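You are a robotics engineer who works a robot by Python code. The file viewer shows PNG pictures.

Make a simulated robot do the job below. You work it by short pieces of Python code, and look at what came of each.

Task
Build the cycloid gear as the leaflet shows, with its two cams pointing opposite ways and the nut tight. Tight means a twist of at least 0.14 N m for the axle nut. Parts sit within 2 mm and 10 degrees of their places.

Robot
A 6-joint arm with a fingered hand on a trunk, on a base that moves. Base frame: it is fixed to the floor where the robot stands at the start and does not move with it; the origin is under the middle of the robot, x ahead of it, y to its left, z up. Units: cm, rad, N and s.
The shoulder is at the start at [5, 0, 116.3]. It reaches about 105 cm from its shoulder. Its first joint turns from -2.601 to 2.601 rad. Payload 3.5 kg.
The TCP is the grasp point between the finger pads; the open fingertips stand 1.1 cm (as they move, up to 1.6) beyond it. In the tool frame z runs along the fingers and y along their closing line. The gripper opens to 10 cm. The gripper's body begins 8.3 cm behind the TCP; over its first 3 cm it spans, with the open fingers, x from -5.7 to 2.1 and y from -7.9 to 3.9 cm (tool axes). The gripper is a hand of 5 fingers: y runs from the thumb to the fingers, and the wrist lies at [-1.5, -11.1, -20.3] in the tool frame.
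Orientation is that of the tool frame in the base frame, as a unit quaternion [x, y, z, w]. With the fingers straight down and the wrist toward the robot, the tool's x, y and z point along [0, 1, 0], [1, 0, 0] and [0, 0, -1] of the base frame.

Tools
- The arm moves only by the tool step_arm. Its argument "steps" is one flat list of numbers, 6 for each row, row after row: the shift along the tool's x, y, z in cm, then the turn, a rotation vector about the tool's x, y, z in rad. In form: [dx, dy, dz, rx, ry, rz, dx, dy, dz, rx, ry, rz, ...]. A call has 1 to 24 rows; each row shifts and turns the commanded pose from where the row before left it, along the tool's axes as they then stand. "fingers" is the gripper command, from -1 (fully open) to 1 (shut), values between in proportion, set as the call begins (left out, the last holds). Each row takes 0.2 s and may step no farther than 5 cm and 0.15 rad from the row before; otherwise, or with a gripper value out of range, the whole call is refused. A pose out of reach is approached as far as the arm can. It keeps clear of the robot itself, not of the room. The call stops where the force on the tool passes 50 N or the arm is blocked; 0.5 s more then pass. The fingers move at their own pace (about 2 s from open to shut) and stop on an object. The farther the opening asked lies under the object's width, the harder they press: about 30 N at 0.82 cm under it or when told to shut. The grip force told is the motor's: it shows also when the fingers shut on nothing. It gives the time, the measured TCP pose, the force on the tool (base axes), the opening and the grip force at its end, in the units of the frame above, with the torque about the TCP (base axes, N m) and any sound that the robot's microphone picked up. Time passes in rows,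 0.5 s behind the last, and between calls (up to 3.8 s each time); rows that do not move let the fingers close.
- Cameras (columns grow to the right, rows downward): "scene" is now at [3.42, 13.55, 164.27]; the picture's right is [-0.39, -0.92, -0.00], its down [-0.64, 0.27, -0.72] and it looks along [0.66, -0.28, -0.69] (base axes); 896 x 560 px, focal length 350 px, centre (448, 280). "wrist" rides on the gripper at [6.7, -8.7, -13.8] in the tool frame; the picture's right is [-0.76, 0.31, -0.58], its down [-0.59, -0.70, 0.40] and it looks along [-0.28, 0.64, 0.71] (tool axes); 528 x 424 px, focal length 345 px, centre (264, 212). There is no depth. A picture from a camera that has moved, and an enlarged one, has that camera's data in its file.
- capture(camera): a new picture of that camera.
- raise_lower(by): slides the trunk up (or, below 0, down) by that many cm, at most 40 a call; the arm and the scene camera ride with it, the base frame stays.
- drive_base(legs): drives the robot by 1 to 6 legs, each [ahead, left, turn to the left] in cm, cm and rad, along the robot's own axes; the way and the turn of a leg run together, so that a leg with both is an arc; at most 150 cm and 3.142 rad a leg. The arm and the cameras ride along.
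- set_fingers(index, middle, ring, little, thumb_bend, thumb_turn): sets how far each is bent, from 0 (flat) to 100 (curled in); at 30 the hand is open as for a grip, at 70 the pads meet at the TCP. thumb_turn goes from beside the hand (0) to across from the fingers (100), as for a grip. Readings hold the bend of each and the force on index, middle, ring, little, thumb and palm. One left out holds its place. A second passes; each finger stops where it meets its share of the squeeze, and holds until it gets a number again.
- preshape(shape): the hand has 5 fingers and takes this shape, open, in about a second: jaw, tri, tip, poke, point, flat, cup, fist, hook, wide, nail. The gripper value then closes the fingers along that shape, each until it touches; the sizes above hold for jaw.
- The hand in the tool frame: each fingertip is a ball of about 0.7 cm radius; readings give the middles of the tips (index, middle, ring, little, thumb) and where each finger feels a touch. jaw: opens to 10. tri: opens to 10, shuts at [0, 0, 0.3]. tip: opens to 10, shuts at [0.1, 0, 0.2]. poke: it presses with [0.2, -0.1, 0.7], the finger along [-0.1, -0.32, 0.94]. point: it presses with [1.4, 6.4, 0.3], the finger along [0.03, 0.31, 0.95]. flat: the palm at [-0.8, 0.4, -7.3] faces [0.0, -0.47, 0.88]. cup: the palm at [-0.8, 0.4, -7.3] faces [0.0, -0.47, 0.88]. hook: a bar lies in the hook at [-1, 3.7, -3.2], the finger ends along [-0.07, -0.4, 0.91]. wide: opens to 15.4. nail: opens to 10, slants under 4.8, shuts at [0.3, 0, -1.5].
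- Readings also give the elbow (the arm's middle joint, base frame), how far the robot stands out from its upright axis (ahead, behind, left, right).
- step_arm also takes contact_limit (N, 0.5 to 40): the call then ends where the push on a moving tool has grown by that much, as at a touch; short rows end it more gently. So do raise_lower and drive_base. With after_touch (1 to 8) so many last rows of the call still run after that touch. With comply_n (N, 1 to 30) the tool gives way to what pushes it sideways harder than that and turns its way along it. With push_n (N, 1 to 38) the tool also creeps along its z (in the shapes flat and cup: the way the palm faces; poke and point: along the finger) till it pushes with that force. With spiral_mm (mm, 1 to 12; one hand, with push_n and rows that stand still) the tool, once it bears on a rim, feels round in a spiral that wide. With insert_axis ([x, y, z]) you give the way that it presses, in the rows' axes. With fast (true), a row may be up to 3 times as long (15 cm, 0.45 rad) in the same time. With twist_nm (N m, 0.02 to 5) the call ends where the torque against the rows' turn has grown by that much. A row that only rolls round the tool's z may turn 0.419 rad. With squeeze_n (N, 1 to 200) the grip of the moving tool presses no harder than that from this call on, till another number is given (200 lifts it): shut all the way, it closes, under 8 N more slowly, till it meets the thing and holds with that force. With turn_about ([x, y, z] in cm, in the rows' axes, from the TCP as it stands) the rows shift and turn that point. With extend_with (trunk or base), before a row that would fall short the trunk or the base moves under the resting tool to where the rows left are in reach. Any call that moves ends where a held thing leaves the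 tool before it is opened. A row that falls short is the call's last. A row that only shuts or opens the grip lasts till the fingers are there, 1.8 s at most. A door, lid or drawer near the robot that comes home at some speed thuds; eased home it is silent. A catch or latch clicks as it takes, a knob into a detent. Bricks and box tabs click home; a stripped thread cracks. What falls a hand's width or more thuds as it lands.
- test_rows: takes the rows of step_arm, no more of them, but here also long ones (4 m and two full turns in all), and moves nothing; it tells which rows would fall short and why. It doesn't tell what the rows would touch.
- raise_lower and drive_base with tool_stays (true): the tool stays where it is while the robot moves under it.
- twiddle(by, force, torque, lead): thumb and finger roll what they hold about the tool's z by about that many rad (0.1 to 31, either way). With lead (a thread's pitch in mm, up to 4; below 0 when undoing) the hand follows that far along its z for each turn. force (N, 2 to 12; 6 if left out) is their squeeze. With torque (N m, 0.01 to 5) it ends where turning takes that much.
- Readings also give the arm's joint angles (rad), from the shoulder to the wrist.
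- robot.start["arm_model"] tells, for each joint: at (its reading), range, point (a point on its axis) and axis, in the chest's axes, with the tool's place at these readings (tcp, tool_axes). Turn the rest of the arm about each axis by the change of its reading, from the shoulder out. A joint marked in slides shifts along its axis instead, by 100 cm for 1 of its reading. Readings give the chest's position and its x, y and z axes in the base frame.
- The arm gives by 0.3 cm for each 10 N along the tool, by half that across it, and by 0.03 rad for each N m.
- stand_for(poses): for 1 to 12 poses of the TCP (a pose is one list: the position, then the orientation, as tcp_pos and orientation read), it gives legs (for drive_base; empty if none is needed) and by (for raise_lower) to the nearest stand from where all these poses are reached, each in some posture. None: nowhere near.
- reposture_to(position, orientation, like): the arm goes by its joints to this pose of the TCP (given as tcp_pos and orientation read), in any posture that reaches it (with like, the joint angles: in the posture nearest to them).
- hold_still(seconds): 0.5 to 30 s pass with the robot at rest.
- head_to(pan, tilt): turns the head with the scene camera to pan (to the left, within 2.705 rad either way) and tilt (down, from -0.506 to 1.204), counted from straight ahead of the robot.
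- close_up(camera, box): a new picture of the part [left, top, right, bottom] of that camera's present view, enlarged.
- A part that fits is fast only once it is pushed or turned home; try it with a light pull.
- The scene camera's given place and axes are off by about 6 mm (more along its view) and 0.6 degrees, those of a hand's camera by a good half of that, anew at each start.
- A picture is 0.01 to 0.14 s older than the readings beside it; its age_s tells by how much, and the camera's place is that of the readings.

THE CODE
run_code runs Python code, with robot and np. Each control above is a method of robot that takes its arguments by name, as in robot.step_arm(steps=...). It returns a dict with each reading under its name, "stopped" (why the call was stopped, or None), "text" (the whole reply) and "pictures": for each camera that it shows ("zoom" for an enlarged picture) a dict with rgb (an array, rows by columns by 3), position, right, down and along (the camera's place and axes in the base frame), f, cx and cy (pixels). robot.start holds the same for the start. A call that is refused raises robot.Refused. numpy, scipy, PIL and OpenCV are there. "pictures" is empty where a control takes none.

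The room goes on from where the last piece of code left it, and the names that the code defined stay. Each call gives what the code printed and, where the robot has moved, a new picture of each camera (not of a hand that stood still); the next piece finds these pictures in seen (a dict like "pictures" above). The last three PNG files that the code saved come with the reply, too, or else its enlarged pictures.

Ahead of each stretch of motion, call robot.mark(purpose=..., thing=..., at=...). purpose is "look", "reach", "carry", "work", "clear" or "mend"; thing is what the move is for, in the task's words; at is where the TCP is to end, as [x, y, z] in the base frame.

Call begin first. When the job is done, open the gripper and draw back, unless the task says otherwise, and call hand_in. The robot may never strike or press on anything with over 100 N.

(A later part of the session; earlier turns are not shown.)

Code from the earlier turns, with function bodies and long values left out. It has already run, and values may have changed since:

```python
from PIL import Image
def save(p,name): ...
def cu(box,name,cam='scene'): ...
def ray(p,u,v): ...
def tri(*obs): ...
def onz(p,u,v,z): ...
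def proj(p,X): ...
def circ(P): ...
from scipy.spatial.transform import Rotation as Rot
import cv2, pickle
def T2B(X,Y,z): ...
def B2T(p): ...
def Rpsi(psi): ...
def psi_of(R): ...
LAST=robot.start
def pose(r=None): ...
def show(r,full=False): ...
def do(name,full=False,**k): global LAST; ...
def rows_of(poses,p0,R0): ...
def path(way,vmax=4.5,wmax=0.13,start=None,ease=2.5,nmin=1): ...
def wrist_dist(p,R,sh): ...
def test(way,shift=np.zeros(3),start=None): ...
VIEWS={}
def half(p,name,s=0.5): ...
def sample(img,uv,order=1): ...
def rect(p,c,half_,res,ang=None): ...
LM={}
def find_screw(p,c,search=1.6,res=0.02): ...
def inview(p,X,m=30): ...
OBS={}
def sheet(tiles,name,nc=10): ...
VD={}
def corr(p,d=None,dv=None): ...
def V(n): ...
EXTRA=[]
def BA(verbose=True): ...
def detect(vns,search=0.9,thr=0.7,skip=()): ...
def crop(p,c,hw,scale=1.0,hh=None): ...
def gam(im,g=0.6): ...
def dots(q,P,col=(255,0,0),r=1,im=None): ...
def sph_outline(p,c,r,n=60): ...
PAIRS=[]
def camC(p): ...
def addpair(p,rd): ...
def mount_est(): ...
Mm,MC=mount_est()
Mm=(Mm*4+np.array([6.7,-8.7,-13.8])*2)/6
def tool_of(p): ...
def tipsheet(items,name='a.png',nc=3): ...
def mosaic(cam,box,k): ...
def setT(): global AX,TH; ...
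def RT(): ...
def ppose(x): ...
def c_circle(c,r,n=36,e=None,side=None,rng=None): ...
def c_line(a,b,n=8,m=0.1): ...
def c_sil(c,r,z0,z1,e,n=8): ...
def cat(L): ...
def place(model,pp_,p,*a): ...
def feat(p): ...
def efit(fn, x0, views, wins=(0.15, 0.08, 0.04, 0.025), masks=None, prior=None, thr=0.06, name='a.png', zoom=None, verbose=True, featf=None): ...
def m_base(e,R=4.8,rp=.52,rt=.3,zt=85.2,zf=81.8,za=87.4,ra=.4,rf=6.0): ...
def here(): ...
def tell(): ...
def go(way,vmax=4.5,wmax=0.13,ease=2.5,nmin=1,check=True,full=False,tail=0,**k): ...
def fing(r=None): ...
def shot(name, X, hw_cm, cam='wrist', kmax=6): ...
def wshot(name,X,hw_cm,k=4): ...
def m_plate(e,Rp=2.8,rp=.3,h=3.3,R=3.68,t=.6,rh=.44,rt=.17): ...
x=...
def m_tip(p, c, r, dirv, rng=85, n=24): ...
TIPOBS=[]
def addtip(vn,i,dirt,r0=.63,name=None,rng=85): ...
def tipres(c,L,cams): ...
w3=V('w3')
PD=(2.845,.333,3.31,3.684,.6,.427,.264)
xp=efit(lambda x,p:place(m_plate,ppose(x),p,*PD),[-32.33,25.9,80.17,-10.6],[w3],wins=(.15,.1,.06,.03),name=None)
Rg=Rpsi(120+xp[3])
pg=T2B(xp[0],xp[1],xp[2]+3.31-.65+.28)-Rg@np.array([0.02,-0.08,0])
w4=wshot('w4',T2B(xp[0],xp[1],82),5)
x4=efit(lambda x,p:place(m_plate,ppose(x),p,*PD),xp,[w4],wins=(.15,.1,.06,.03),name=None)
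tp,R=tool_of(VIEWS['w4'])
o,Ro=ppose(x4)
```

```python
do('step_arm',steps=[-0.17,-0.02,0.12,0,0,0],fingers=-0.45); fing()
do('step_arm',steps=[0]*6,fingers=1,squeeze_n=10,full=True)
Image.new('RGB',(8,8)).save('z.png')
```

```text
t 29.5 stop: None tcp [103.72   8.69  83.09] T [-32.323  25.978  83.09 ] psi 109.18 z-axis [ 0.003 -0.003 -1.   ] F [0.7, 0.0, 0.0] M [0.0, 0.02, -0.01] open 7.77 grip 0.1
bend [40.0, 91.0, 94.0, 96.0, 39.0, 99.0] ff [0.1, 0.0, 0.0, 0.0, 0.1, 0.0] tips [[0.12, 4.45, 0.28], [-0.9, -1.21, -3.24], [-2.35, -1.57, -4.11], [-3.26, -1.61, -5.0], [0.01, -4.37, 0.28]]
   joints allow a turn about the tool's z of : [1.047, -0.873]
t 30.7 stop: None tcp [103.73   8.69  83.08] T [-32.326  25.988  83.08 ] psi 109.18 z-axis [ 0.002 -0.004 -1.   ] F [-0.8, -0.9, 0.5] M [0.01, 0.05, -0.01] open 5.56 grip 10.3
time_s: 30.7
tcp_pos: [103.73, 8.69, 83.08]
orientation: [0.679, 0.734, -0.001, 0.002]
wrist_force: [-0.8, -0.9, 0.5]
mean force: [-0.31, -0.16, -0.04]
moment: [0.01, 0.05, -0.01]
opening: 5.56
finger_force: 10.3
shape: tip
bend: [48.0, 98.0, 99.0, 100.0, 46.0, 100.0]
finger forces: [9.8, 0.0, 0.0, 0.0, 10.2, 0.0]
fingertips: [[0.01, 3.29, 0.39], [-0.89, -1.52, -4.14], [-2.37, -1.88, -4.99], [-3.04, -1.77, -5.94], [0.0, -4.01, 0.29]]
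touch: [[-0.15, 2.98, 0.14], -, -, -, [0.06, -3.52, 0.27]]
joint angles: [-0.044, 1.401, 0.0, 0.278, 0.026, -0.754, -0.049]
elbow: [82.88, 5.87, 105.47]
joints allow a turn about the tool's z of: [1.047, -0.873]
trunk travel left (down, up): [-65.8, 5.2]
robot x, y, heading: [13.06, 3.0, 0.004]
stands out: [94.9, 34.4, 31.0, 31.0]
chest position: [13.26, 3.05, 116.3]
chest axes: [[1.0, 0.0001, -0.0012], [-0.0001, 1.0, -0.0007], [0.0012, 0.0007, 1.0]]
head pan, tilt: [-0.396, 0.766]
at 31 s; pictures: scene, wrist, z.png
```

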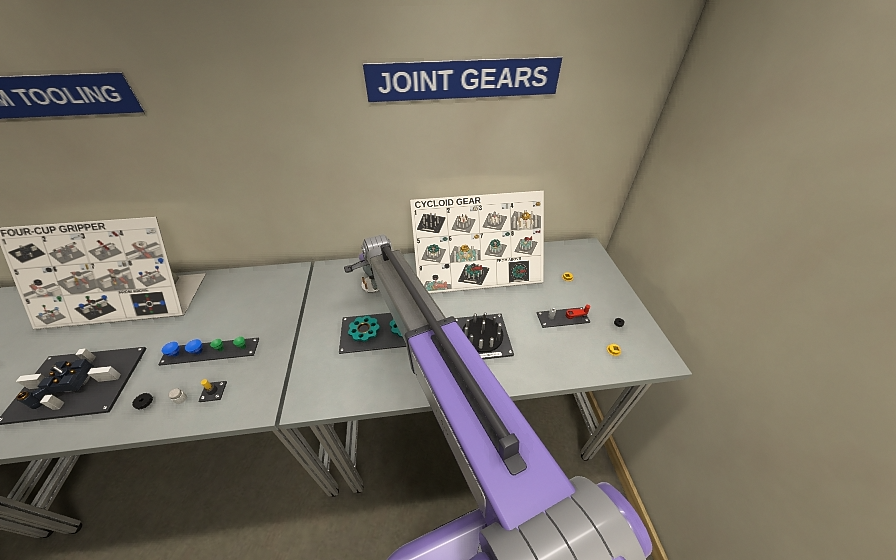

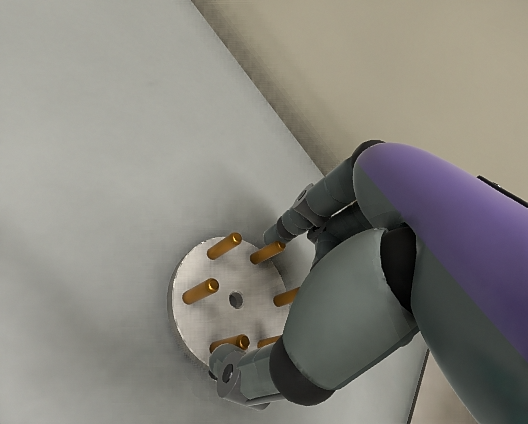

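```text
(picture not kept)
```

```python
tell()
w5=wshot('w5',T2B(xp[0],xp[1],82),5)
x5=efit(lambda x,p:place(m_plate,ppose(x),p,*PD),np.r_[x4,0,0],[w5],wins=(.25,.15,.1,.06,.03))
tp,R=tool_of(VIEWS['w5']); o,Ro=ppose(x5)
for k in (2,5): print('pin',k,'in tool',R.T@(o+Ro@np.array([2.845*np.cos(k*np.pi/3),2.845*np.sin(k*np.pi/3),3.31])-tp))
q=dict(w5); q['rgb']=gam(w5['rgb'])
for i,r_ in((0,.68),(4,.76)): dots(q,sph_outline(w5,tp+R@np.array(LAST['fingertips'][i]),r_))
save(q,'b.png')
```

```text
tool T [-32.409  25.991  83.066] psi 109.37 z-axis(T) deg [ 0.144 -0.007]
  pts 226 matched 142 inliers 109 rms mm 0.114
  x [-32.185  26.234  79.485 -11.147   2.178   0.023] 
  sd [0.009 0.019 0.029 0.131 0.197 0.202]
pin 2 in tool [-0.276  2.878  0.169]
pin 5 in tool [-0.225 -2.807  0.379]
at 31 s; pictures: a.png, b.png
```

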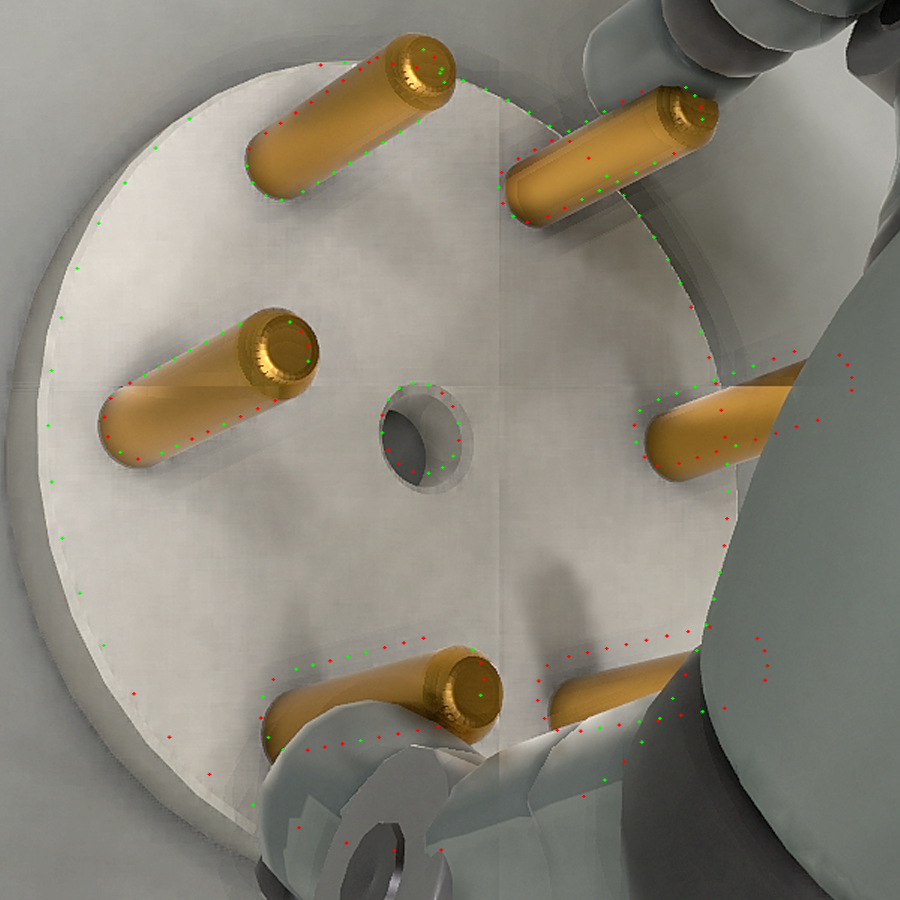

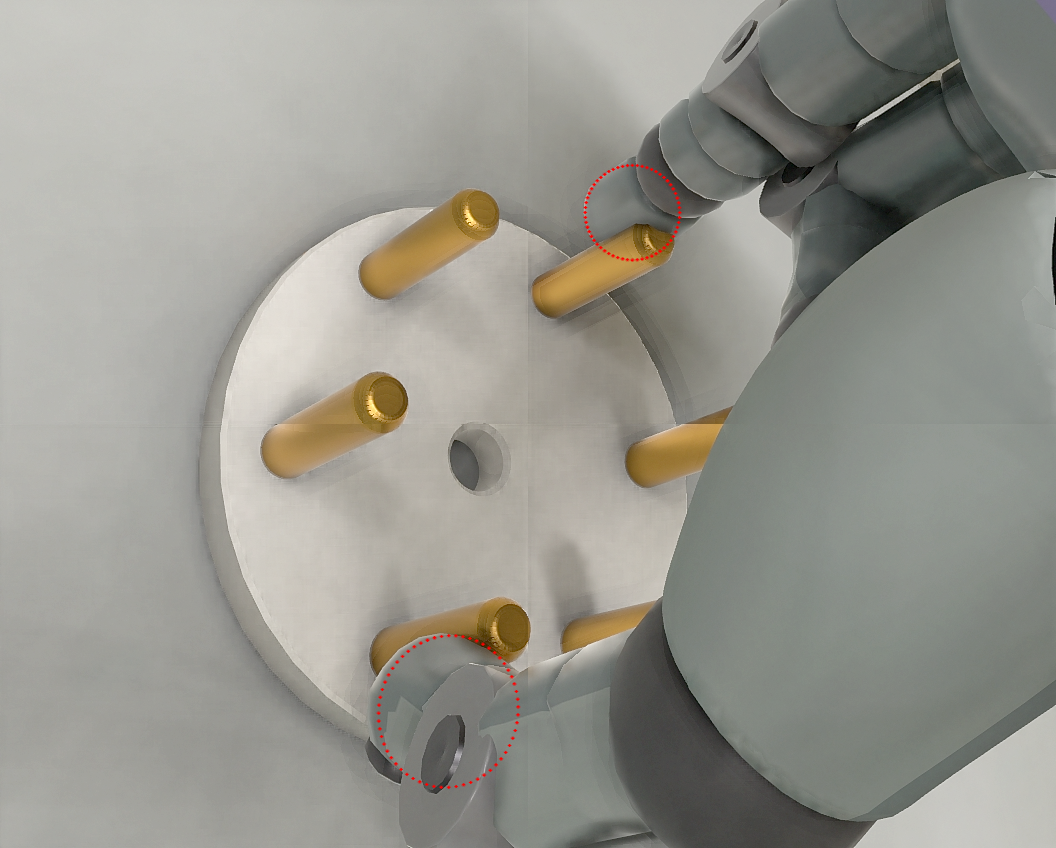

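```python
def coarse(fn,x0,p,grids,mask=None,featf=None,sig=1.5,cap=0.5):
    F=cv2.GaussianBlur((featf or feat)(p),(0,0),sig); gx=np.gradient(F,axis=1); gy=np.gradient(F,axis=0)
    import itertools; best=[]; h,w=F.shape[:2]
    for d in itertools.product(*[g for i,g in grids]):
        x=np.array(x0,float)
        for (i,g),dd in zip(grids,d): x[i]+=dd
        P,T=fn(x,p); uv=proj(p,P); t=proj(p,P+0.01*T)-uv; t/=np.linalg.norm(t,axis=1)[:,None]+1e-12
        ok=(uv[:,0]>1)&(uv[:,0]<w-1)&(uv[:,1]>1)&(uv[:,1]<h-1)
        if mask: ok&=mask(p,P,uv)
        i_=uv[ok].astype(int); g=np.linalg.norm(-gx[i_[:,1],i_[:,0]]*t[ok,1:2]+gy[i_[:,1],i_[:,0]]*t[ok,0:1],axis=1)
        best.append((np.minimum(g,cap).sum(),x))
    best.sort(key=lambda a:-a[0]); return best[0][1]
def polymask(*polys):
    # polygons in native picture coordinates that are left out
    def m(p,P,uv):
        f0,c0=(345.,np.array([264,212.])) if p['cam']=='wrist' else (349.83,np.array([448,280.]))
        n=(uv-[p['cx'],p['cy']])/p['f']*f0+c0; ok=np.ones(len(n),bool)
        for poly in polys:
            c=np.array(poly,np.float32); ok&=np.array([cv2.pointPolygonTest(c,(float(a),float(b)),False)<0 for a,b in n])
        return ok
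    return m
hm=polymask([(208,352),(225,343),(250,353),(268,346),(282,335),(286,305),(310,272),(305,240),(280,245),(260,245),(258,228),(300,180),(370,135),(528,190),(528,424),(205,424)])
fp=lambda x,p:place(m_plate,ppose(x),p,*PD)
g=np.arange(-.4,.41,.05)
x5=coarse(fp,np.r_[x4,0,0],w5,[(0,g),(1,g)],hm)
x5=efit(fp,x5,[w5],wins=(.08,.06,.04,.03),masks=[hm])
o,Ro=ppose(x5)
for k in (2,5): print('pin',k,'in tool',R.T@(o+Ro@np.array([2.845*np.cos(k*np.pi/3),2.845*np.sin(k*np.pi/3),3.31])-tp))
```

```text
pts 226 matched 159 inliers 147 rms mm 0.106
  x [-32.255  25.731  80.166 -11.62    0.176   0.057] 
  sd [0.006 0.014 0.021 0.111 0.11  0.166]
pin 2 in tool [-0.109  2.537 -0.421]
pin 5 in tool [-0.011 -3.152 -0.398]
at 31 s; pictures: a.png
```

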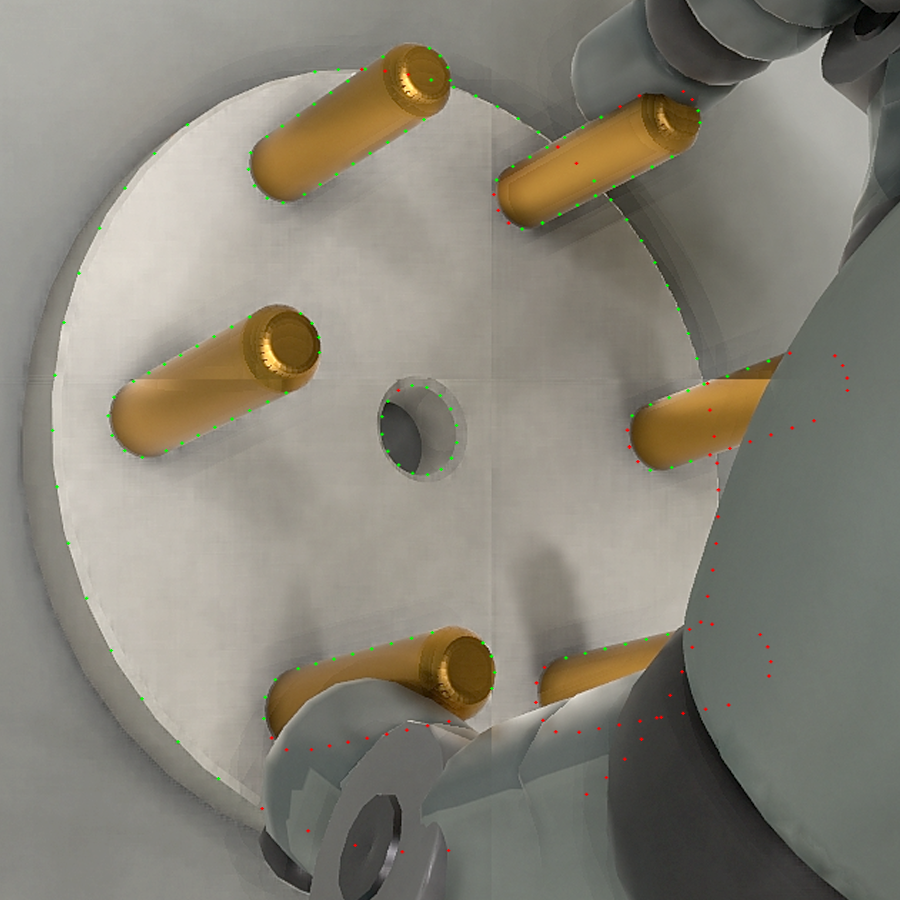

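```python
def inhand(vn,x):
    tp,R=tool_of(corr(VIEWS[vn],np.zeros(6),VD.get(vn))); o,Ro=ppose(x); return R.T@(o-tp),R.T@Ro
def tool_for(H,x):
    o,Ro=ppose(x); R=Ro@H[1].T; return o-R@H[0],R
def part_x(H,tl):
    o=tl[0]+tl[1]@H[0]; Ro=RT().T@tl[1]@H[1]; z=Ro[:,2]; tv=np.cross([0,0,1],z); tv*=np.arcsin(min(1,np.linalg.norm(tv)))/(np.linalg.norm(tv)+1e-12)
    Rz=Rot.from_rotvec(tv).as_matrix().T@Ro; return np.r_[B2T(o),np.degrees(np.arctan2(Rz[1,0],Rz[0,0])),np.degrees(tv[:2])]
H=inhand('w5',x5); tgt=tool_for(H,[0,0,88.5,0]); p0,R0=here()
robot.mark(purpose='carry',thing='output plate with six pins',at=list(tool_for(H,[0,0,82.7,0])[0]))
r=go([(p0+[0,0,2.0],R0),(T2B(-31,20,89),Rpsi(111)),(T2B(-21,6,92.5),Rpsi(116)),(tgt[0]+[0,0,1.0]+RT()@[-4,0.3,0],Rpsi(120.5)),tgt],vmax=3.5,ease=4); fing()
```

```text
would fall short: row 14 (row 14: joint 3 at its end (1 is at the shoulder); short by 3.4 cm and 0.017 rad; another posture of the arm reaches the last pose; with extend_with the robot looks for a place from which the rows are in reach)
fingertips at the last pose, as now bent (base frame): [[73.7, -15.0, 90.9], [69.3, -17.2, 95.5], [69.4, -18.6, 96.3], [69.7, -19.4, 97.3], [66.7, -17.0, 91.0]]
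Traceback (most recent call last):
  File "code33", line 10, in <module>
    r=go([(p0+[0,0,2.0],R0),(T2B(-31,20,89),Rpsi(111)),(T2B(-21,6,92.5),Rpsi(116)),(tgt[0]+[0,0,1.0]+RT()@[-4,0.3,0],Rpsi(120.5)),tgt],vmax=3.5,ease=4); fing()
  File "code24", line 10, in go
    if not t.startswith('every row'): print(t); raise RuntimeError('unreachable')
                                                ^^^^^^^^^^^^^^^^^^^^^^^^^^^^^^^^^
RuntimeError: unreachable
at 31 s; pictures: scene, wrist
```

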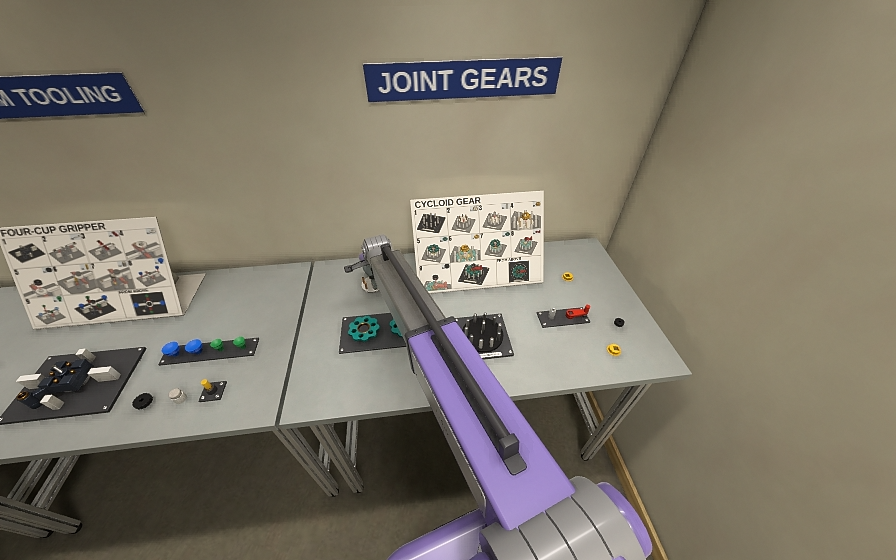

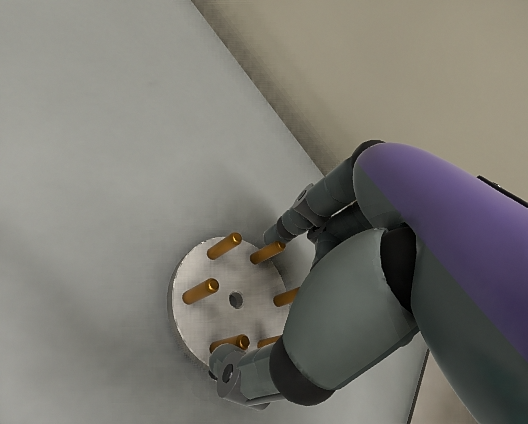

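```python
def shoulder(): return np.array(LAST['chest position'])+np.array(LAST['chest axes'][0])*5.04
way=[(p0+[0,0,2.0],R0),(T2B(-31,20,89),Rpsi(111)),(T2B(-21,6,92.5),Rpsi(116)),(tgt[0]+[0,0,1.0]+RT()@[-4,0.3,0],Rpsi(120.5)),tgt]
rows,ps_=path(way,3.5,.13,(p0,R0),4)
for i,(p,R) in enumerate(ps_): print(i+1,B2T(p),round(wrist_dist(p,R,shoulder()),1))
way=[(p0+[0,0,2.0],R0),(T2B(-31,20,89),Rpsi(111)),(T2B(-21,9,92),Rpsi(117)),(tgt[0]+[0,0,0.6]+RT()@[-5,2.5,0],Rpsi(121)),tgt]
rows,ps_=path(way,3.5,.13,(p0,R0),4); print([round(wrist_dist(p,R,shoulder()),1) for p,R in ps_]); print(robot.test_rows(steps=rows)['text'])
```

```text
1 [-32.409  25.991  83.891] 75.6
2 [-32.39   25.906  85.528] 75.2
3 [-32.002  24.181  87.195] 73.3
4 [-31.315  21.252  88.535] 70.2
5 [-30.421  18.272  89.616] 67.0
6 [-29.016  15.44   90.542] 63.9
7 [-27.263  12.759  91.315] 60.8
8 [-25.254  10.22   91.933] 57.8
9 [-23.024   7.831  92.36 ] 55.0
10 [-20.556   5.655  92.5  ] 52.5
11 [-17.706   4.009  92.496] 50.5
12 [-14.633   2.818  92.486] 49.2
13 [-11.462   1.917  92.47 ] 48.3
14 [-8.242  1.213 92.446] 47.8
15 [-4.993  0.651 92.41 ] 47.7
16 [-2.565  0.349 92.138] 47.9
17 [-0.994  0.259 91.647] 48.2
18 [-0.208  0.232 91.399] 48.4
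[np.float64(75.6), np.float64(75.2), np.float64(73.1), np.float64(69.9), np.float64(66.6), np.float64(63.5), np.float64(60.7), np.float64(58.0), np.float64(55.6), np.float64(53.7), np.float64(52.4), np.float64(51.4), np.float64(50.6), np.float64(49.7), np.float64(49.0), np.float64(48.6), np.float64(48.4)]
every row is in reach
fingertips at the last pose, as now bent (base frame): [[73.8, -15.0, 90.9], [69.3, -17.2, 95.5], [69.4, -18.6, 96.3], [69.7, -19.4, 97.3], [66.7, -17.0, 91.0]]
at 31 s; pictures: scene, wrist
```

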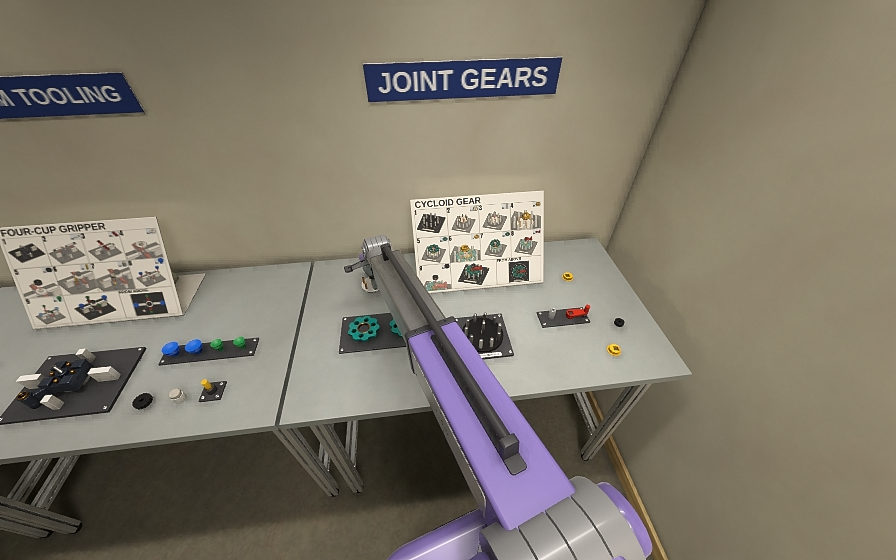

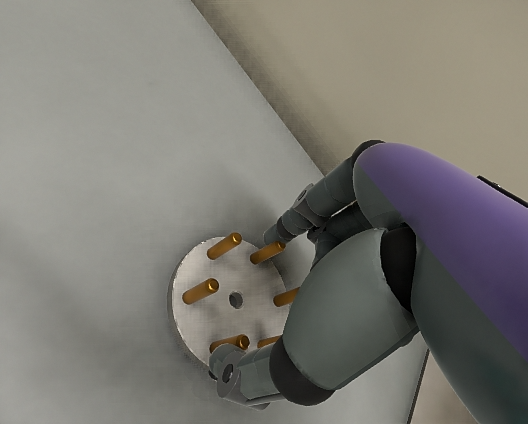

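```python
r=go(way,vmax=3.5,ease=4); fing()
```

```text
t 31.8 stop: stopped in row 4: the held thing left the tool; the commanded pose is now the measured one tcp [103.8    8.63  85.03] T [-32.285  26.071  85.03 ] psi 109.18 z-axis [ 0.003 -0.003 -1.   ] F [-0.3, 0.3, 0.0] M [-0.02, 0.01, 0.03] open 3.52 grip 0.1
bend [59.0, 91.0, 94.0, 96.0, 55.0, 100.0] ff [0.1, 0.1, 0.0, 0.0, 0.0, 0.0] tips [[-0.03, 1.89, 0.38], [-0.89, -1.19, -3.27], [-2.31, -1.61, -4.13], [-3.27, -1.59, -4.89], [-0.01, -3.05, 0.25]]
   joints allow a turn about the tool's z of : [1.222, -0.873]
   stopped in row 4 : the held thing left the tool; the commanded pose is now the measured one
at 32 s; pictures: scene, wrist
```

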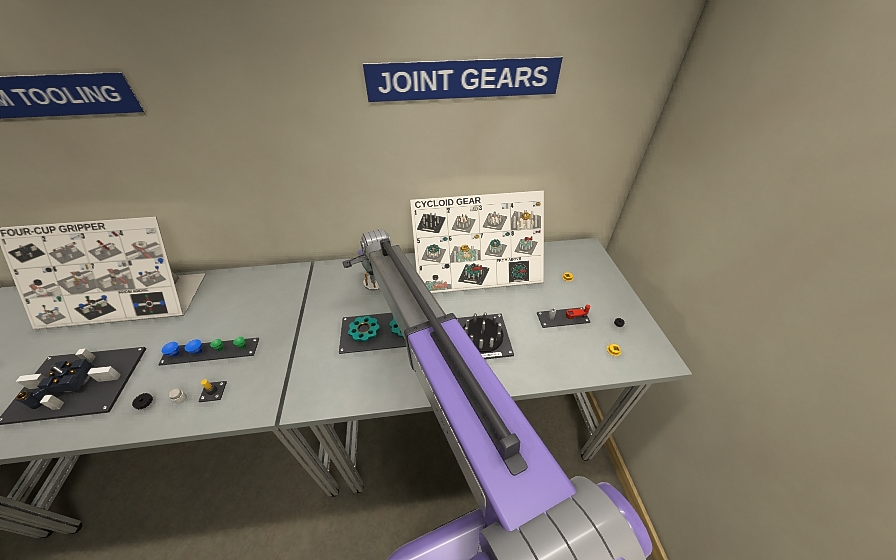

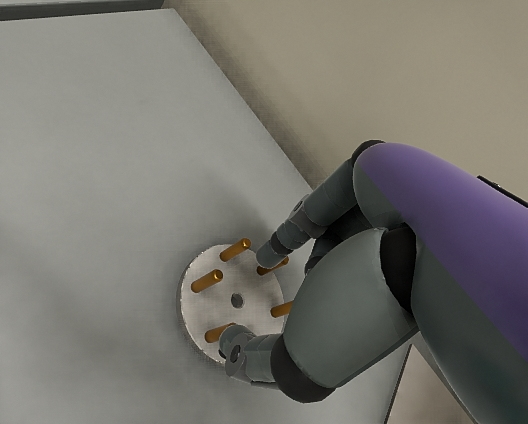

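```python
tell()
w6=wshot('w6',T2B(xp[0],xp[1],82),5.5)
hm2=polymask([(215,335),(230,320),(255,335),(280,330),(290,300),(310,270),(305,245),(285,260),(262,270),(252,255),(300,190),(370,135),(528,190),(528,424),(225,424)])
g=np.arange(-.8,.81,.08)
x6=coarse(fp,np.r_[x5[:4],0,0],w6,[(0,g),(1,g),(3,np.arange(-12,12.1,2))],hm2)
x6=efit(fp,x6,[w6],wins=(.1,.06,.04,.03),masks=[hm2])
q=dict(w6); q['rgb']=gam(w6['rgb']); save(q,'b.png')
print(LAST['text'])
```

```text
tool T [-32.226  25.867  84.949] psi 109.20 z-axis(T) deg [0.116 0.075]
  pts 226 matched 95 inliers 82 rms mm 0.094
  x [-32.855  25.586  80.052  -3.577   0.519   0.313] 
  sd [0.01  0.023 0.034 0.112 0.184 0.213]
time_s: 31.8
tcp_pos: [103.8, 8.63, 85.03]
orientation: [0.679, 0.734, 0.0, 0.002]
wrist_force: [-0.3, 0.3, 0.0]
moment: [-0.02, 0.01, 0.03]
opening: 3.52
finger_force: 0.1
shape: tip
bend: [59.0, 91.0, 94.0, 96.0, 55.0, 100.0]
finger forces: [0.1, 0.1, 0.0, 0.0, 0.0, 0.0]
fingertips: [[-0.03, 1.89, 0.38], [-0.89, -1.19, -3.27], [-2.31, -1.61, -4.13], [-3.27, -1.59, -4.89], [-0.01, -3.05, 0.25]]
joint angles: [-0.044, 1.426, 0.0, 0.272, 0.026, -0.778, -0.047]
elbow: [82.59, 5.81, 107.04]
joints allow a turn about the tool's z of: [1.222, -0.873]
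trunk travel left (down, up): [-65.8, 5.2]
robot x, y, heading: [13.06, 3.0, 0.004]
stands out: [94.8, 34.4, 31.0, 31.0]
chest position: [13.28, 3.05, 116.3]
chest axes: [[1.0, 0.0001, -0.0014], [-0.0001, 1.0, -0.0008], [0.0014, 0.0008, 1.0]]
head pan, tilt: [-0.396, 0.766]
stopped in row 4: the held thing left the tool; the commanded pose is now the measured one
at 33 s; pictures: a.png, b.png
```

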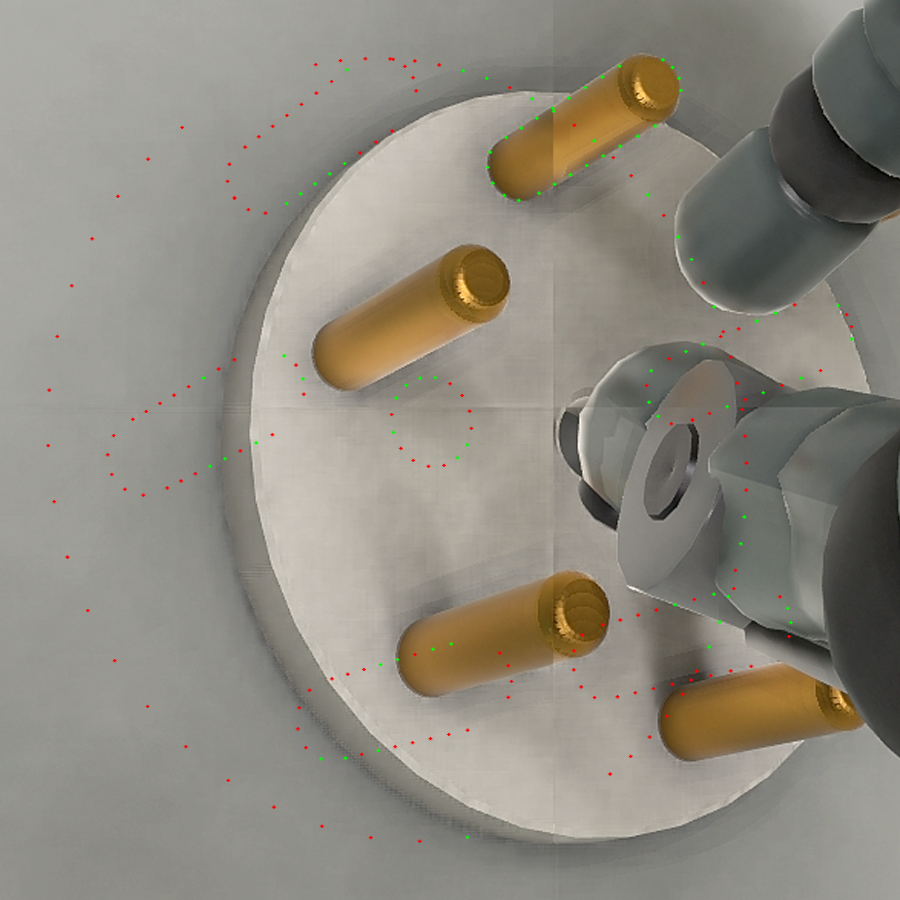

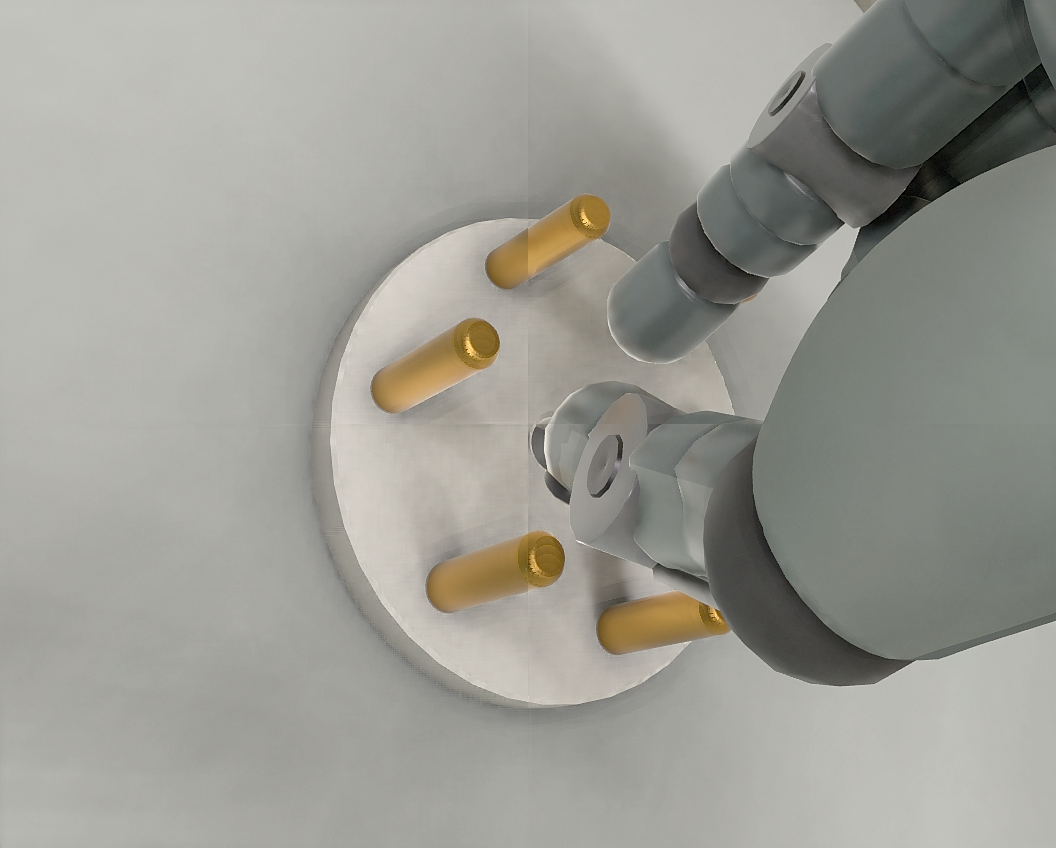

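```python
c=B2T(onz(w6,550,445,80.75)); print(c)
hm2=polymask([(225,320),(245,300),(255,280),(285,240),(300,190),(370,135),(528,190),(528,424),(300,390),(240,352)])
def pixmask(poly):
    c=np.array(poly,np.float32)
    return lambda p,P,uv: np.array([cv2.pointPolygonTest(c,(float(a),float(b)),False)<0 for a,b in uv])
hm2=pixmask([(535,450),(560,385),(620,372),(600,300),(690,170),(820,30),(1056,0),(1056,690),(820,700),(740,630),(565,550)])
g=np.arange(-.4,.41,.08)
x6=coarse(fp,[c[0],c[1],80.15,-15,0,0],w6,[(0,g),(1,g),(3,np.arange(-20,20.1,2))],hm2)
x6=efit(fp,x6,[w6],wins=(.1,.06,.04,.03),masks=[hm2]); print('before',x5)
tp,R=tool_of(VIEWS['w6']); print(inhand('w6',x6)[0])
```

```text
[-31.637  26.735  80.75 ]
  pts 226 matched 128 inliers 123 rms mm 0.108
  x [-31.544  26.887  80.068 -25.571   0.068  -0.113] 
  sd [0.008 0.014 0.025 0.122 0.18  0.206]
before [-32.255  25.731  80.166 -11.62    0.176   0.057]
[-0.968  0.736  4.884]
at 33 s; pictures: a.png
```

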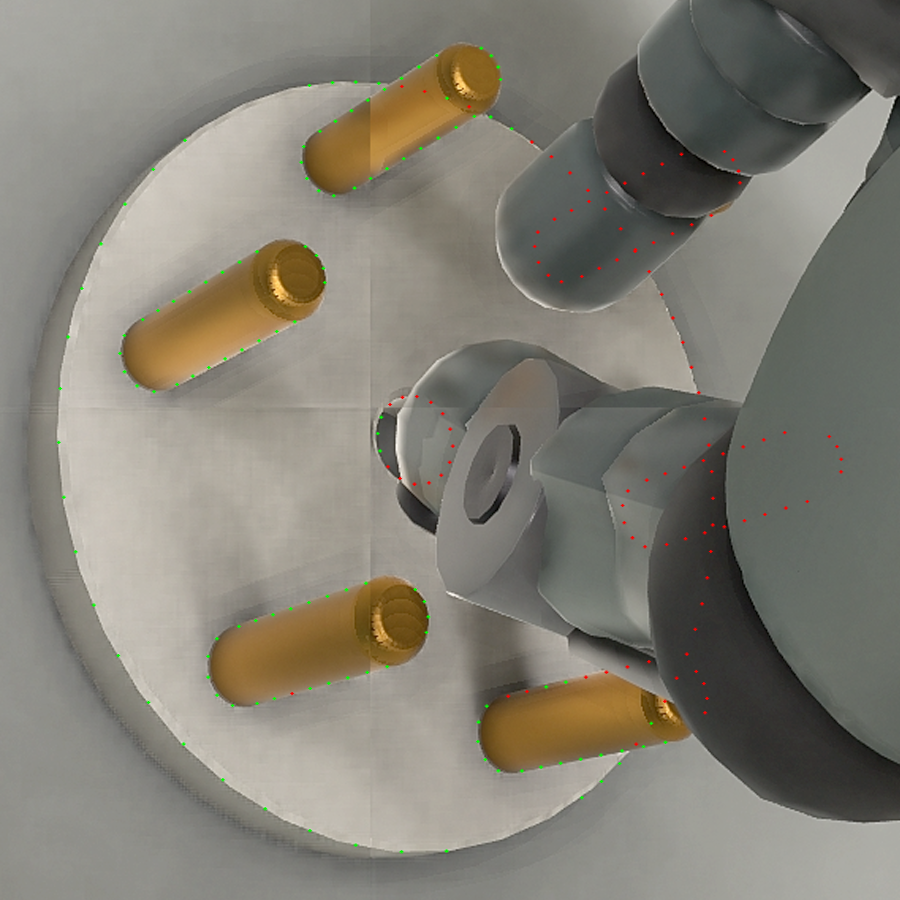

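```python
def ontool(vn,u,v,xpl):
    p=V(vn); tp,R=tool_of(corr(VIEWS[vn],np.zeros(6),VD.get(vn))); o,d=ray(p,u,v); o=R.T@(o-tp); d=R.T@d; return o+d*(xpl-o[0])/d[0]
print('w5 idx tip',ontool('w5',632,212,0),'DIP',ontool('w5',680,165,0),'PIP',ontool('w5',738,40,.8),'thumb IP',ontool('w5',442,752,1.05),'MP',ontool('w5',745,700,0))
print('w6 idx tip',ontool('w6',657,312,0),'DIP',ontool('w6',722,250,0),'PIP',ontool('w6',790,93,.8),'thumb tip',ontool('w6',612,448,0),'IP',ontool('w6',604,465,1.05),'MP',ontool('w6',835,548,0))
print('w3 idx tip',ontool('w3',803,88,0),'DIP',ontool('w3',852,57,0),'thumb IP',ontool('w3',555,787,1.05), 'mid PIP',ontool('w3',945,98,-.3),'mid DIP',ontool('w3',930,290,-1))
im,P=rect(w6,ppose(x6)[0]+[0,0,.6],4.5,.01); Image.fromarray(im).save('a.png')
o,Ro=ppose(x6)
for vn,xx in (('w6',x6),('w5',x5),('w3',xp)):
    p=V(vn); efit(lambda x,p:place(lambda e:c_circle([0,0,.6-x[0]],3.684,30,e,'near',35),ppose(xx),p),[.6],[p],wins=(.08,.04),name='b.png' if vn=='w6' else None)
print('leaflet TL',B2T(tri((V('s0'),(388.6-448)*4+V('s0')['cx'],(182-280)*4+V('s0')['cy']),(V('s1'),(409.5-448)*4+V('s1')['cx'],(199.3-280)*4+V('s1')['cy']))[0]))
```

```text
w5 idx tip [0.    3.326 0.429] DIP [-0.     3.794 -0.482] PIP [ 0.8    4.495 -2.37 ] thumb IP [ 1.05  -5.108 -2.017] MP [ 0.    -4.393 -4.762]
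w6 idx tip [0.    1.314 0.63 ] DIP [ 0.     1.917 -0.547] PIP [ 0.8    3.174 -2.377] thumb tip [ 0.    -0.869  0.436] IP [ 1.05  -2.232 -1.684] MP [ 0.    -3.132 -4.507]
w3 idx tip [0.    4.979 0.33 ] DIP [ 0.     4.983 -0.821] thumb IP [ 1.05  -5.764 -2.107] mid PIP [-0.3    3.228 -2.983] mid DIP [-1.     0.761 -2.729]
  pts 30 matched 28 inliers 22 rms mm 0.107
  x [0.672] 
  sd [0.016]
  pts 30 matched 29 inliers 28 rms mm 0.058
  x [0.674] 
  sd [0.012]
  pts 30 matched 30 inliers 28 rms mm 0.073
  x [0.669] 
  sd [0.015]
leaflet TL [-17.294  36.476 105.352]
at 33 s; pictures: a.png, b.png
```

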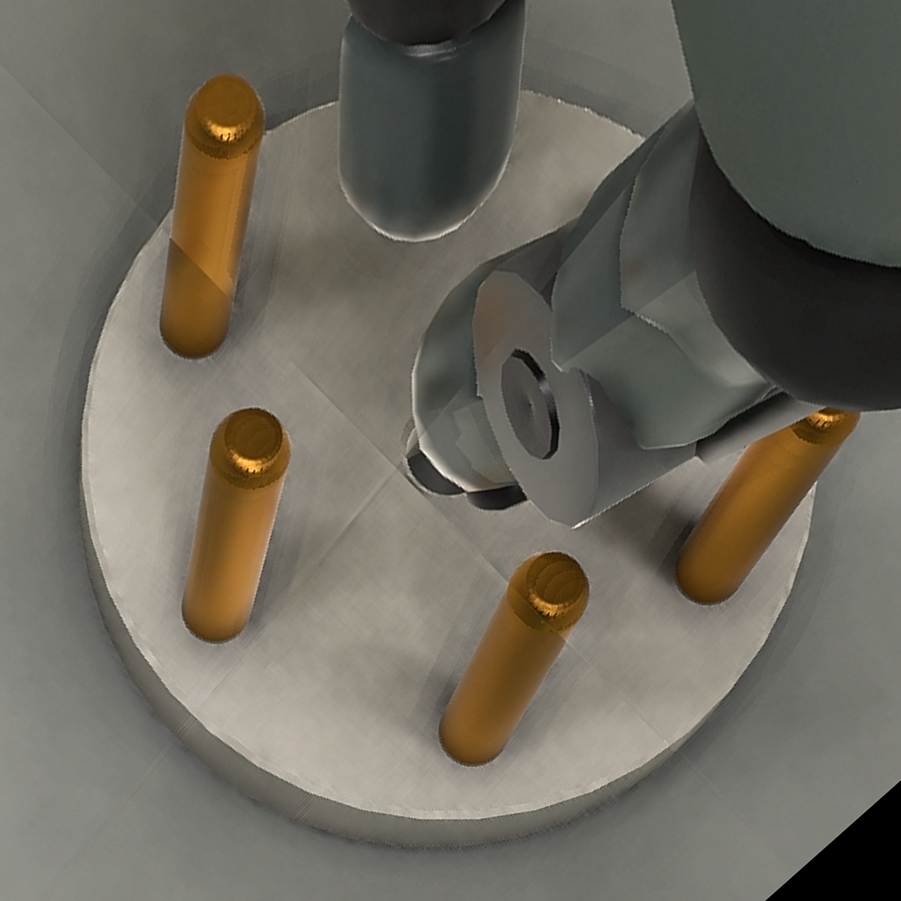

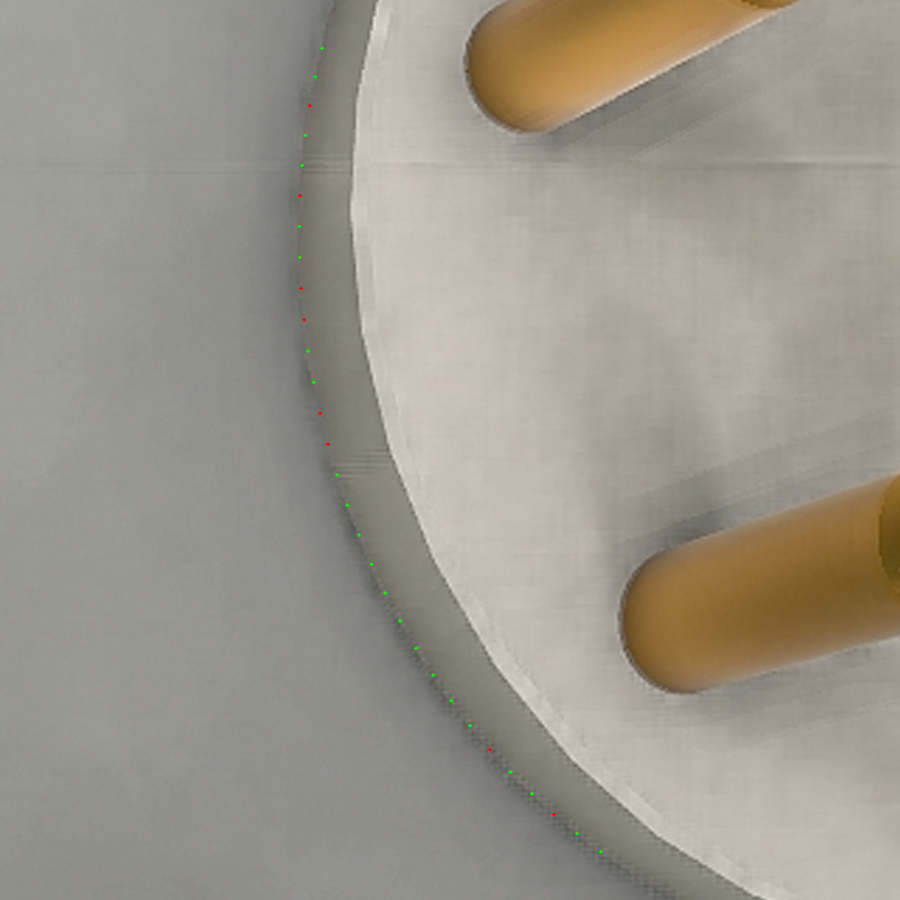

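```python
robot.mark(purpose='mend',thing='output plate with six pins',at=list(T2B(x6[0],x6[1],81.05)))
Rg=Rpsi(126+x6[3]); pg=T2B(x6[0],x6[1],81.5)-Rg@np.array([0.0,-0.15,0])
p0,R0=here()
r=go([(np.r_[pg[:2],85.2],Rg)],vmax=.3,wmax=.03,ease=1,nmin=7,fingers=-0.85); fing()
r=go([(pg,Rg)],vmax=1.2,ease=2,contact_limit=4); fing()
```

```text
t 35.3 stop: None tcp [104.66   7.7   85.31] T [-31.604  27.139  85.31 ] psi 100.26 z-axis [ 0.004  0.001 -1.   ] F [-0.3, 0.3, 0.8] M [0.01, 0.0, 0.02] open 9.34 grip 0.0
bend [33.0, 91.0, 93.0, 96.0, 33.0, 98.0] ff [0.1, 0.0, 0.1, 0.0, 0.0, 0.0] tips [[-0.01, 5.23, 0.0], [-0.93, -1.24, -3.14], [-2.31, -1.61, -4.13], [-3.27, -1.59, -4.89], [0.0, -5.44, 0.33]]
   joints allow a turn about the tool's z of : [0.873, -0.873]
t 37.3 stop: None tcp [104.55   7.66  81.52] T [-31.538  27.043  81.52 ] psi 100.26 z-axis [ 0.001 -0.007 -1.   ] F [0.5, 0.2, -0.1] M [0.01, 0.01, -0.01] open 9.34 grip 0.0
bend [33.0, 91.0, 93.0, 96.0, 33.0, 98.0] ff [0.0, 0.0, 0.0, 0.0, 0.0, 0.0] tips [[-0.01, 5.23, 0.0], [-0.93, -1.24, -3.14], [-2.31, -1.61, -4.13], [-3.27, -1.59, -4.89], [0.0, -5.44, 0.33]]
   joints allow a turn about the tool's z of : [0.873, -0.873]
at 37 s; pictures: scene, wrist
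```

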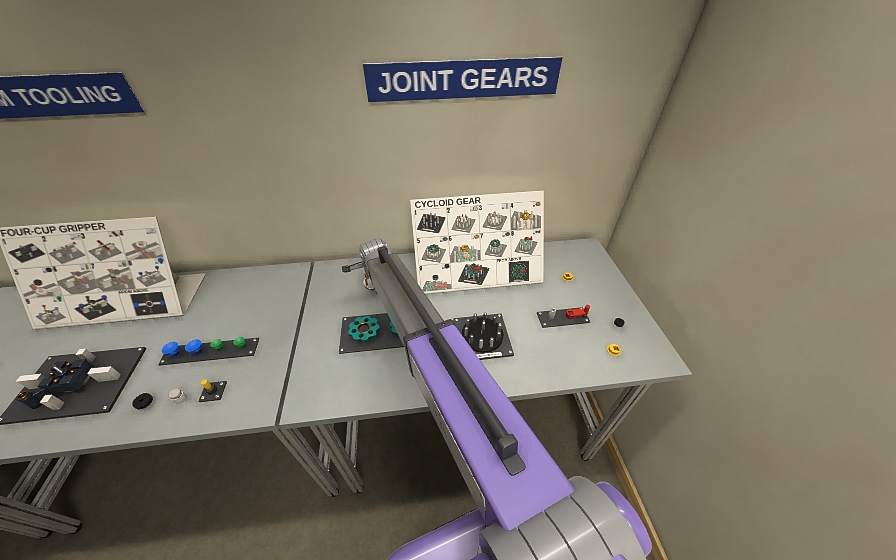

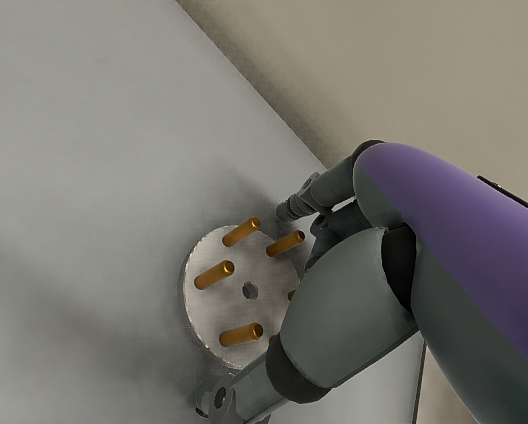

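```python
def hmask(vn,grow=0.12):
    # rough capsule model of the hand, to leave its pixels out of fits
    rd=VIEWS[vn]['read']; tp,R=tool_of(corr(VIEWS[vn],np.zeros(6),VD.get(vn))); I=np.array(rd['fingertips'][0]); Tb=np.array(rd['fingertips'][4])
    ip=np.array([0,np.interp(-Tb[1],[.8,4,5,5.8],[-2.25,-5.1,-5.76,-6.3]),np.interp(-Tb[1],[.8,4,5],[-1.7,-2.0,-2.1])]); mp=np.array([0,np.interp(-Tb[1],[.8,4,5.8],[-3.1,-4.4,-4.9]),-4.7])
    pip=np.array([0,np.interp(I[1],[.7,3.3,5.5],[3.1,4.5,5.0]),-2.5])
    caps=[(I,pip,.72),(pip,np.array([0,2.8,-6.5]),.95),(Tb,ip,.85),(ip-[1,0,0],ip+[.4,0,0],.95),(ip,mp,.95),(mp,np.array([0,-3.2,-7]),1.2),(np.array([0.1,-3.4,-6.6]),np.array([0,-2.8,-8]),1.75)]
    if rd['bend'][1]>80: caps+=[(np.array([-1,3.2,-3.]),np.array([-1,.7,-2.7]),.8),(np.array([-1,3.2,-3.]),np.array([-1,2.5,-6.5]),.9)]
    def m(p,P,uv):
        o=R.T@(p['position']-tp); Q=(P-tp)@R; ok=np.ones(len(P),bool); d=Q-o; L=np.linalg.norm(d,axis=1); d=d/L[:,None]
        for a,b,r_ in caps:
            for t in np.linspace(0,1,8):
                c=a+(b-a)*t-o; s=np.minimum(d@c,L); ok&=np.linalg.norm(d*s[:,None]-c,axis=1)>r_+grow
        return ok
    return m
PD=(2.845,.333,3.39,3.684,.68,.427,.264)
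tell(); w7=wshot('w7',T2B(x6[0],x6[1],81.5),5)
g=np.arange(-.2,.21,.05); x7=x6.copy(); x7[2]-=.08; x7[4:]=0
x7=efit(fp,coarse(fp,x7[:4],w7,[(0,g),(1,g)],hmask('w7')),[w7],wins=(.08,.06,.04,.03),masks=[hmask('w7')],zoom=600); print(inhand('w7',x7)[0])
```

```text
tool T [-31.657  27.104  81.468] psi 100.44 z-axis(T) deg [ 0.276 -0.032]
  pts 226 matched 153 inliers 143 rms mm 0.098
  x [-31.682  26.873  79.968 -25.631] 
  sd [0.005 0.011 0.016 0.09 ]
[ 0.074 -0.22   1.5  ]
at 37 s; pictures: a.png
```

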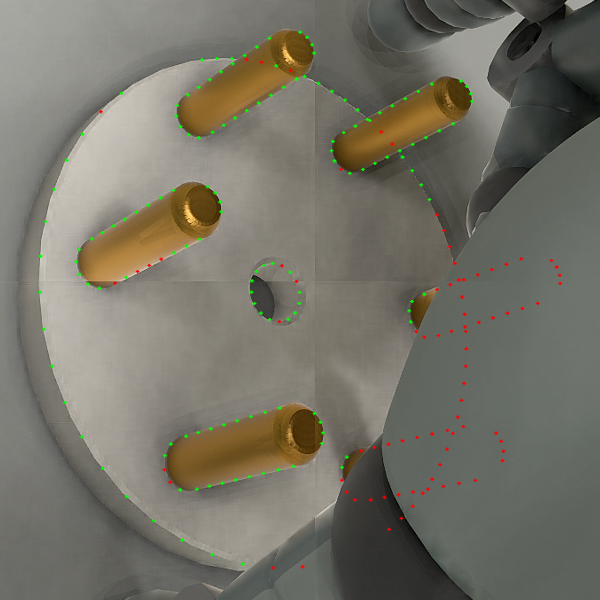

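```python
do('step_arm',steps=[0.06,0,0.15,0,0,0]+[0,0,0.12,0,0,0]*5,fingers=-0.55,contact_limit=2); fing()
do('step_arm',steps=[0]*6*5,fingers=1,squeeze_n=5,push_n=3); fing(); tell()
w8=wshot('w8',T2B(x7[0],x7[1],81.5),5)
x8=efit(fp,coarse(fp,np.r_[x7,0,0],w8,[(0,g),(1,g)],hmask('w8')),[w8],wins=(.08,.06,.04,.03),masks=[hmask('w8')],zoom=600); print(inhand('w8',x8)[0])
```

```text
t 38.8 stop: stopped in row 5: the force on the tool changed by as much as was asked; the commanded pose now lies on the row's line, as far along as the tool got tcp [104.64   7.74  81.21] T [-31.638  27.11   81.21 ] psi 100.26 z-axis [ 0.001 -0.007 -1.   ] F [-0.5, -0.2, 1.8] M [0.0, -0.03, 0.02] open 6.94 grip 9.9
bend [43.0, 94.0, 96.0, 99.0, 41.0, 100.0] ff [9.7, 0.0, 0.0, 0.1, 10.1, 0.0] tips [[0.1, 3.97, 0.3], [-0.84, -1.35, -3.65], [-2.31, -1.79, -4.51], [-3.14, -1.67, -5.33], [0.03, -4.18, 0.28]]
   touch : [[0.02, 3.67, 0.38], None, None, None, [0.03, -3.7, 0.35]]
   joints allow a turn about the tool's z of : [0.873, -0.873]
   stopped in row 5 : the force on the tool changed by as much as was asked; the commanded pose now lies on the row's line, as far along as the tool got
t 40.5 stop: None tcp [104.64   7.77  81.18] T [-31.667  27.102  81.18 ] psi 100.26 z-axis [ 0.001 -0.007 -1.   ] F [0.8, 0.7, 3.1] M [0.0, 0.01, 0.05] open 6.83 grip 5.3
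bend [43.0, 100.0, 100.0, 100.0, 42.0, 100.0] ff [6.7, 0.1, 0.1, 0.0, 7.0, 0.0] tips [[-0.02, 4.03, 0.31], [-0.8, -1.52, -4.66], [-2.32, -2.0, -5.19], [-3.13, -1.69, -5.97], [-0.02, -4.34, 0.33]]
   mean force : [0.53, 0.38, 3.31]
   touch : [[-0.04, 3.48, 0.38], None, None, None, [0.07, -3.75, 0.52]]
   joints allow a turn about the tool's z of : [0.873, -0.873]
tool T [-31.737  27.066  81.223] psi 100.42 z-axis(T) deg [0.351 0.018]
  pts 226 matched 132 inliers 120 rms mm 0.104
  x [-31.708  26.939  80.122 -26.892   0.083  -0.043] 
  sd [0.008 0.016 0.023 0.115 0.128 0.187]
[ 0.002 -0.129  1.101]
at 41 s; pictures: scene, wrist, a.png
```

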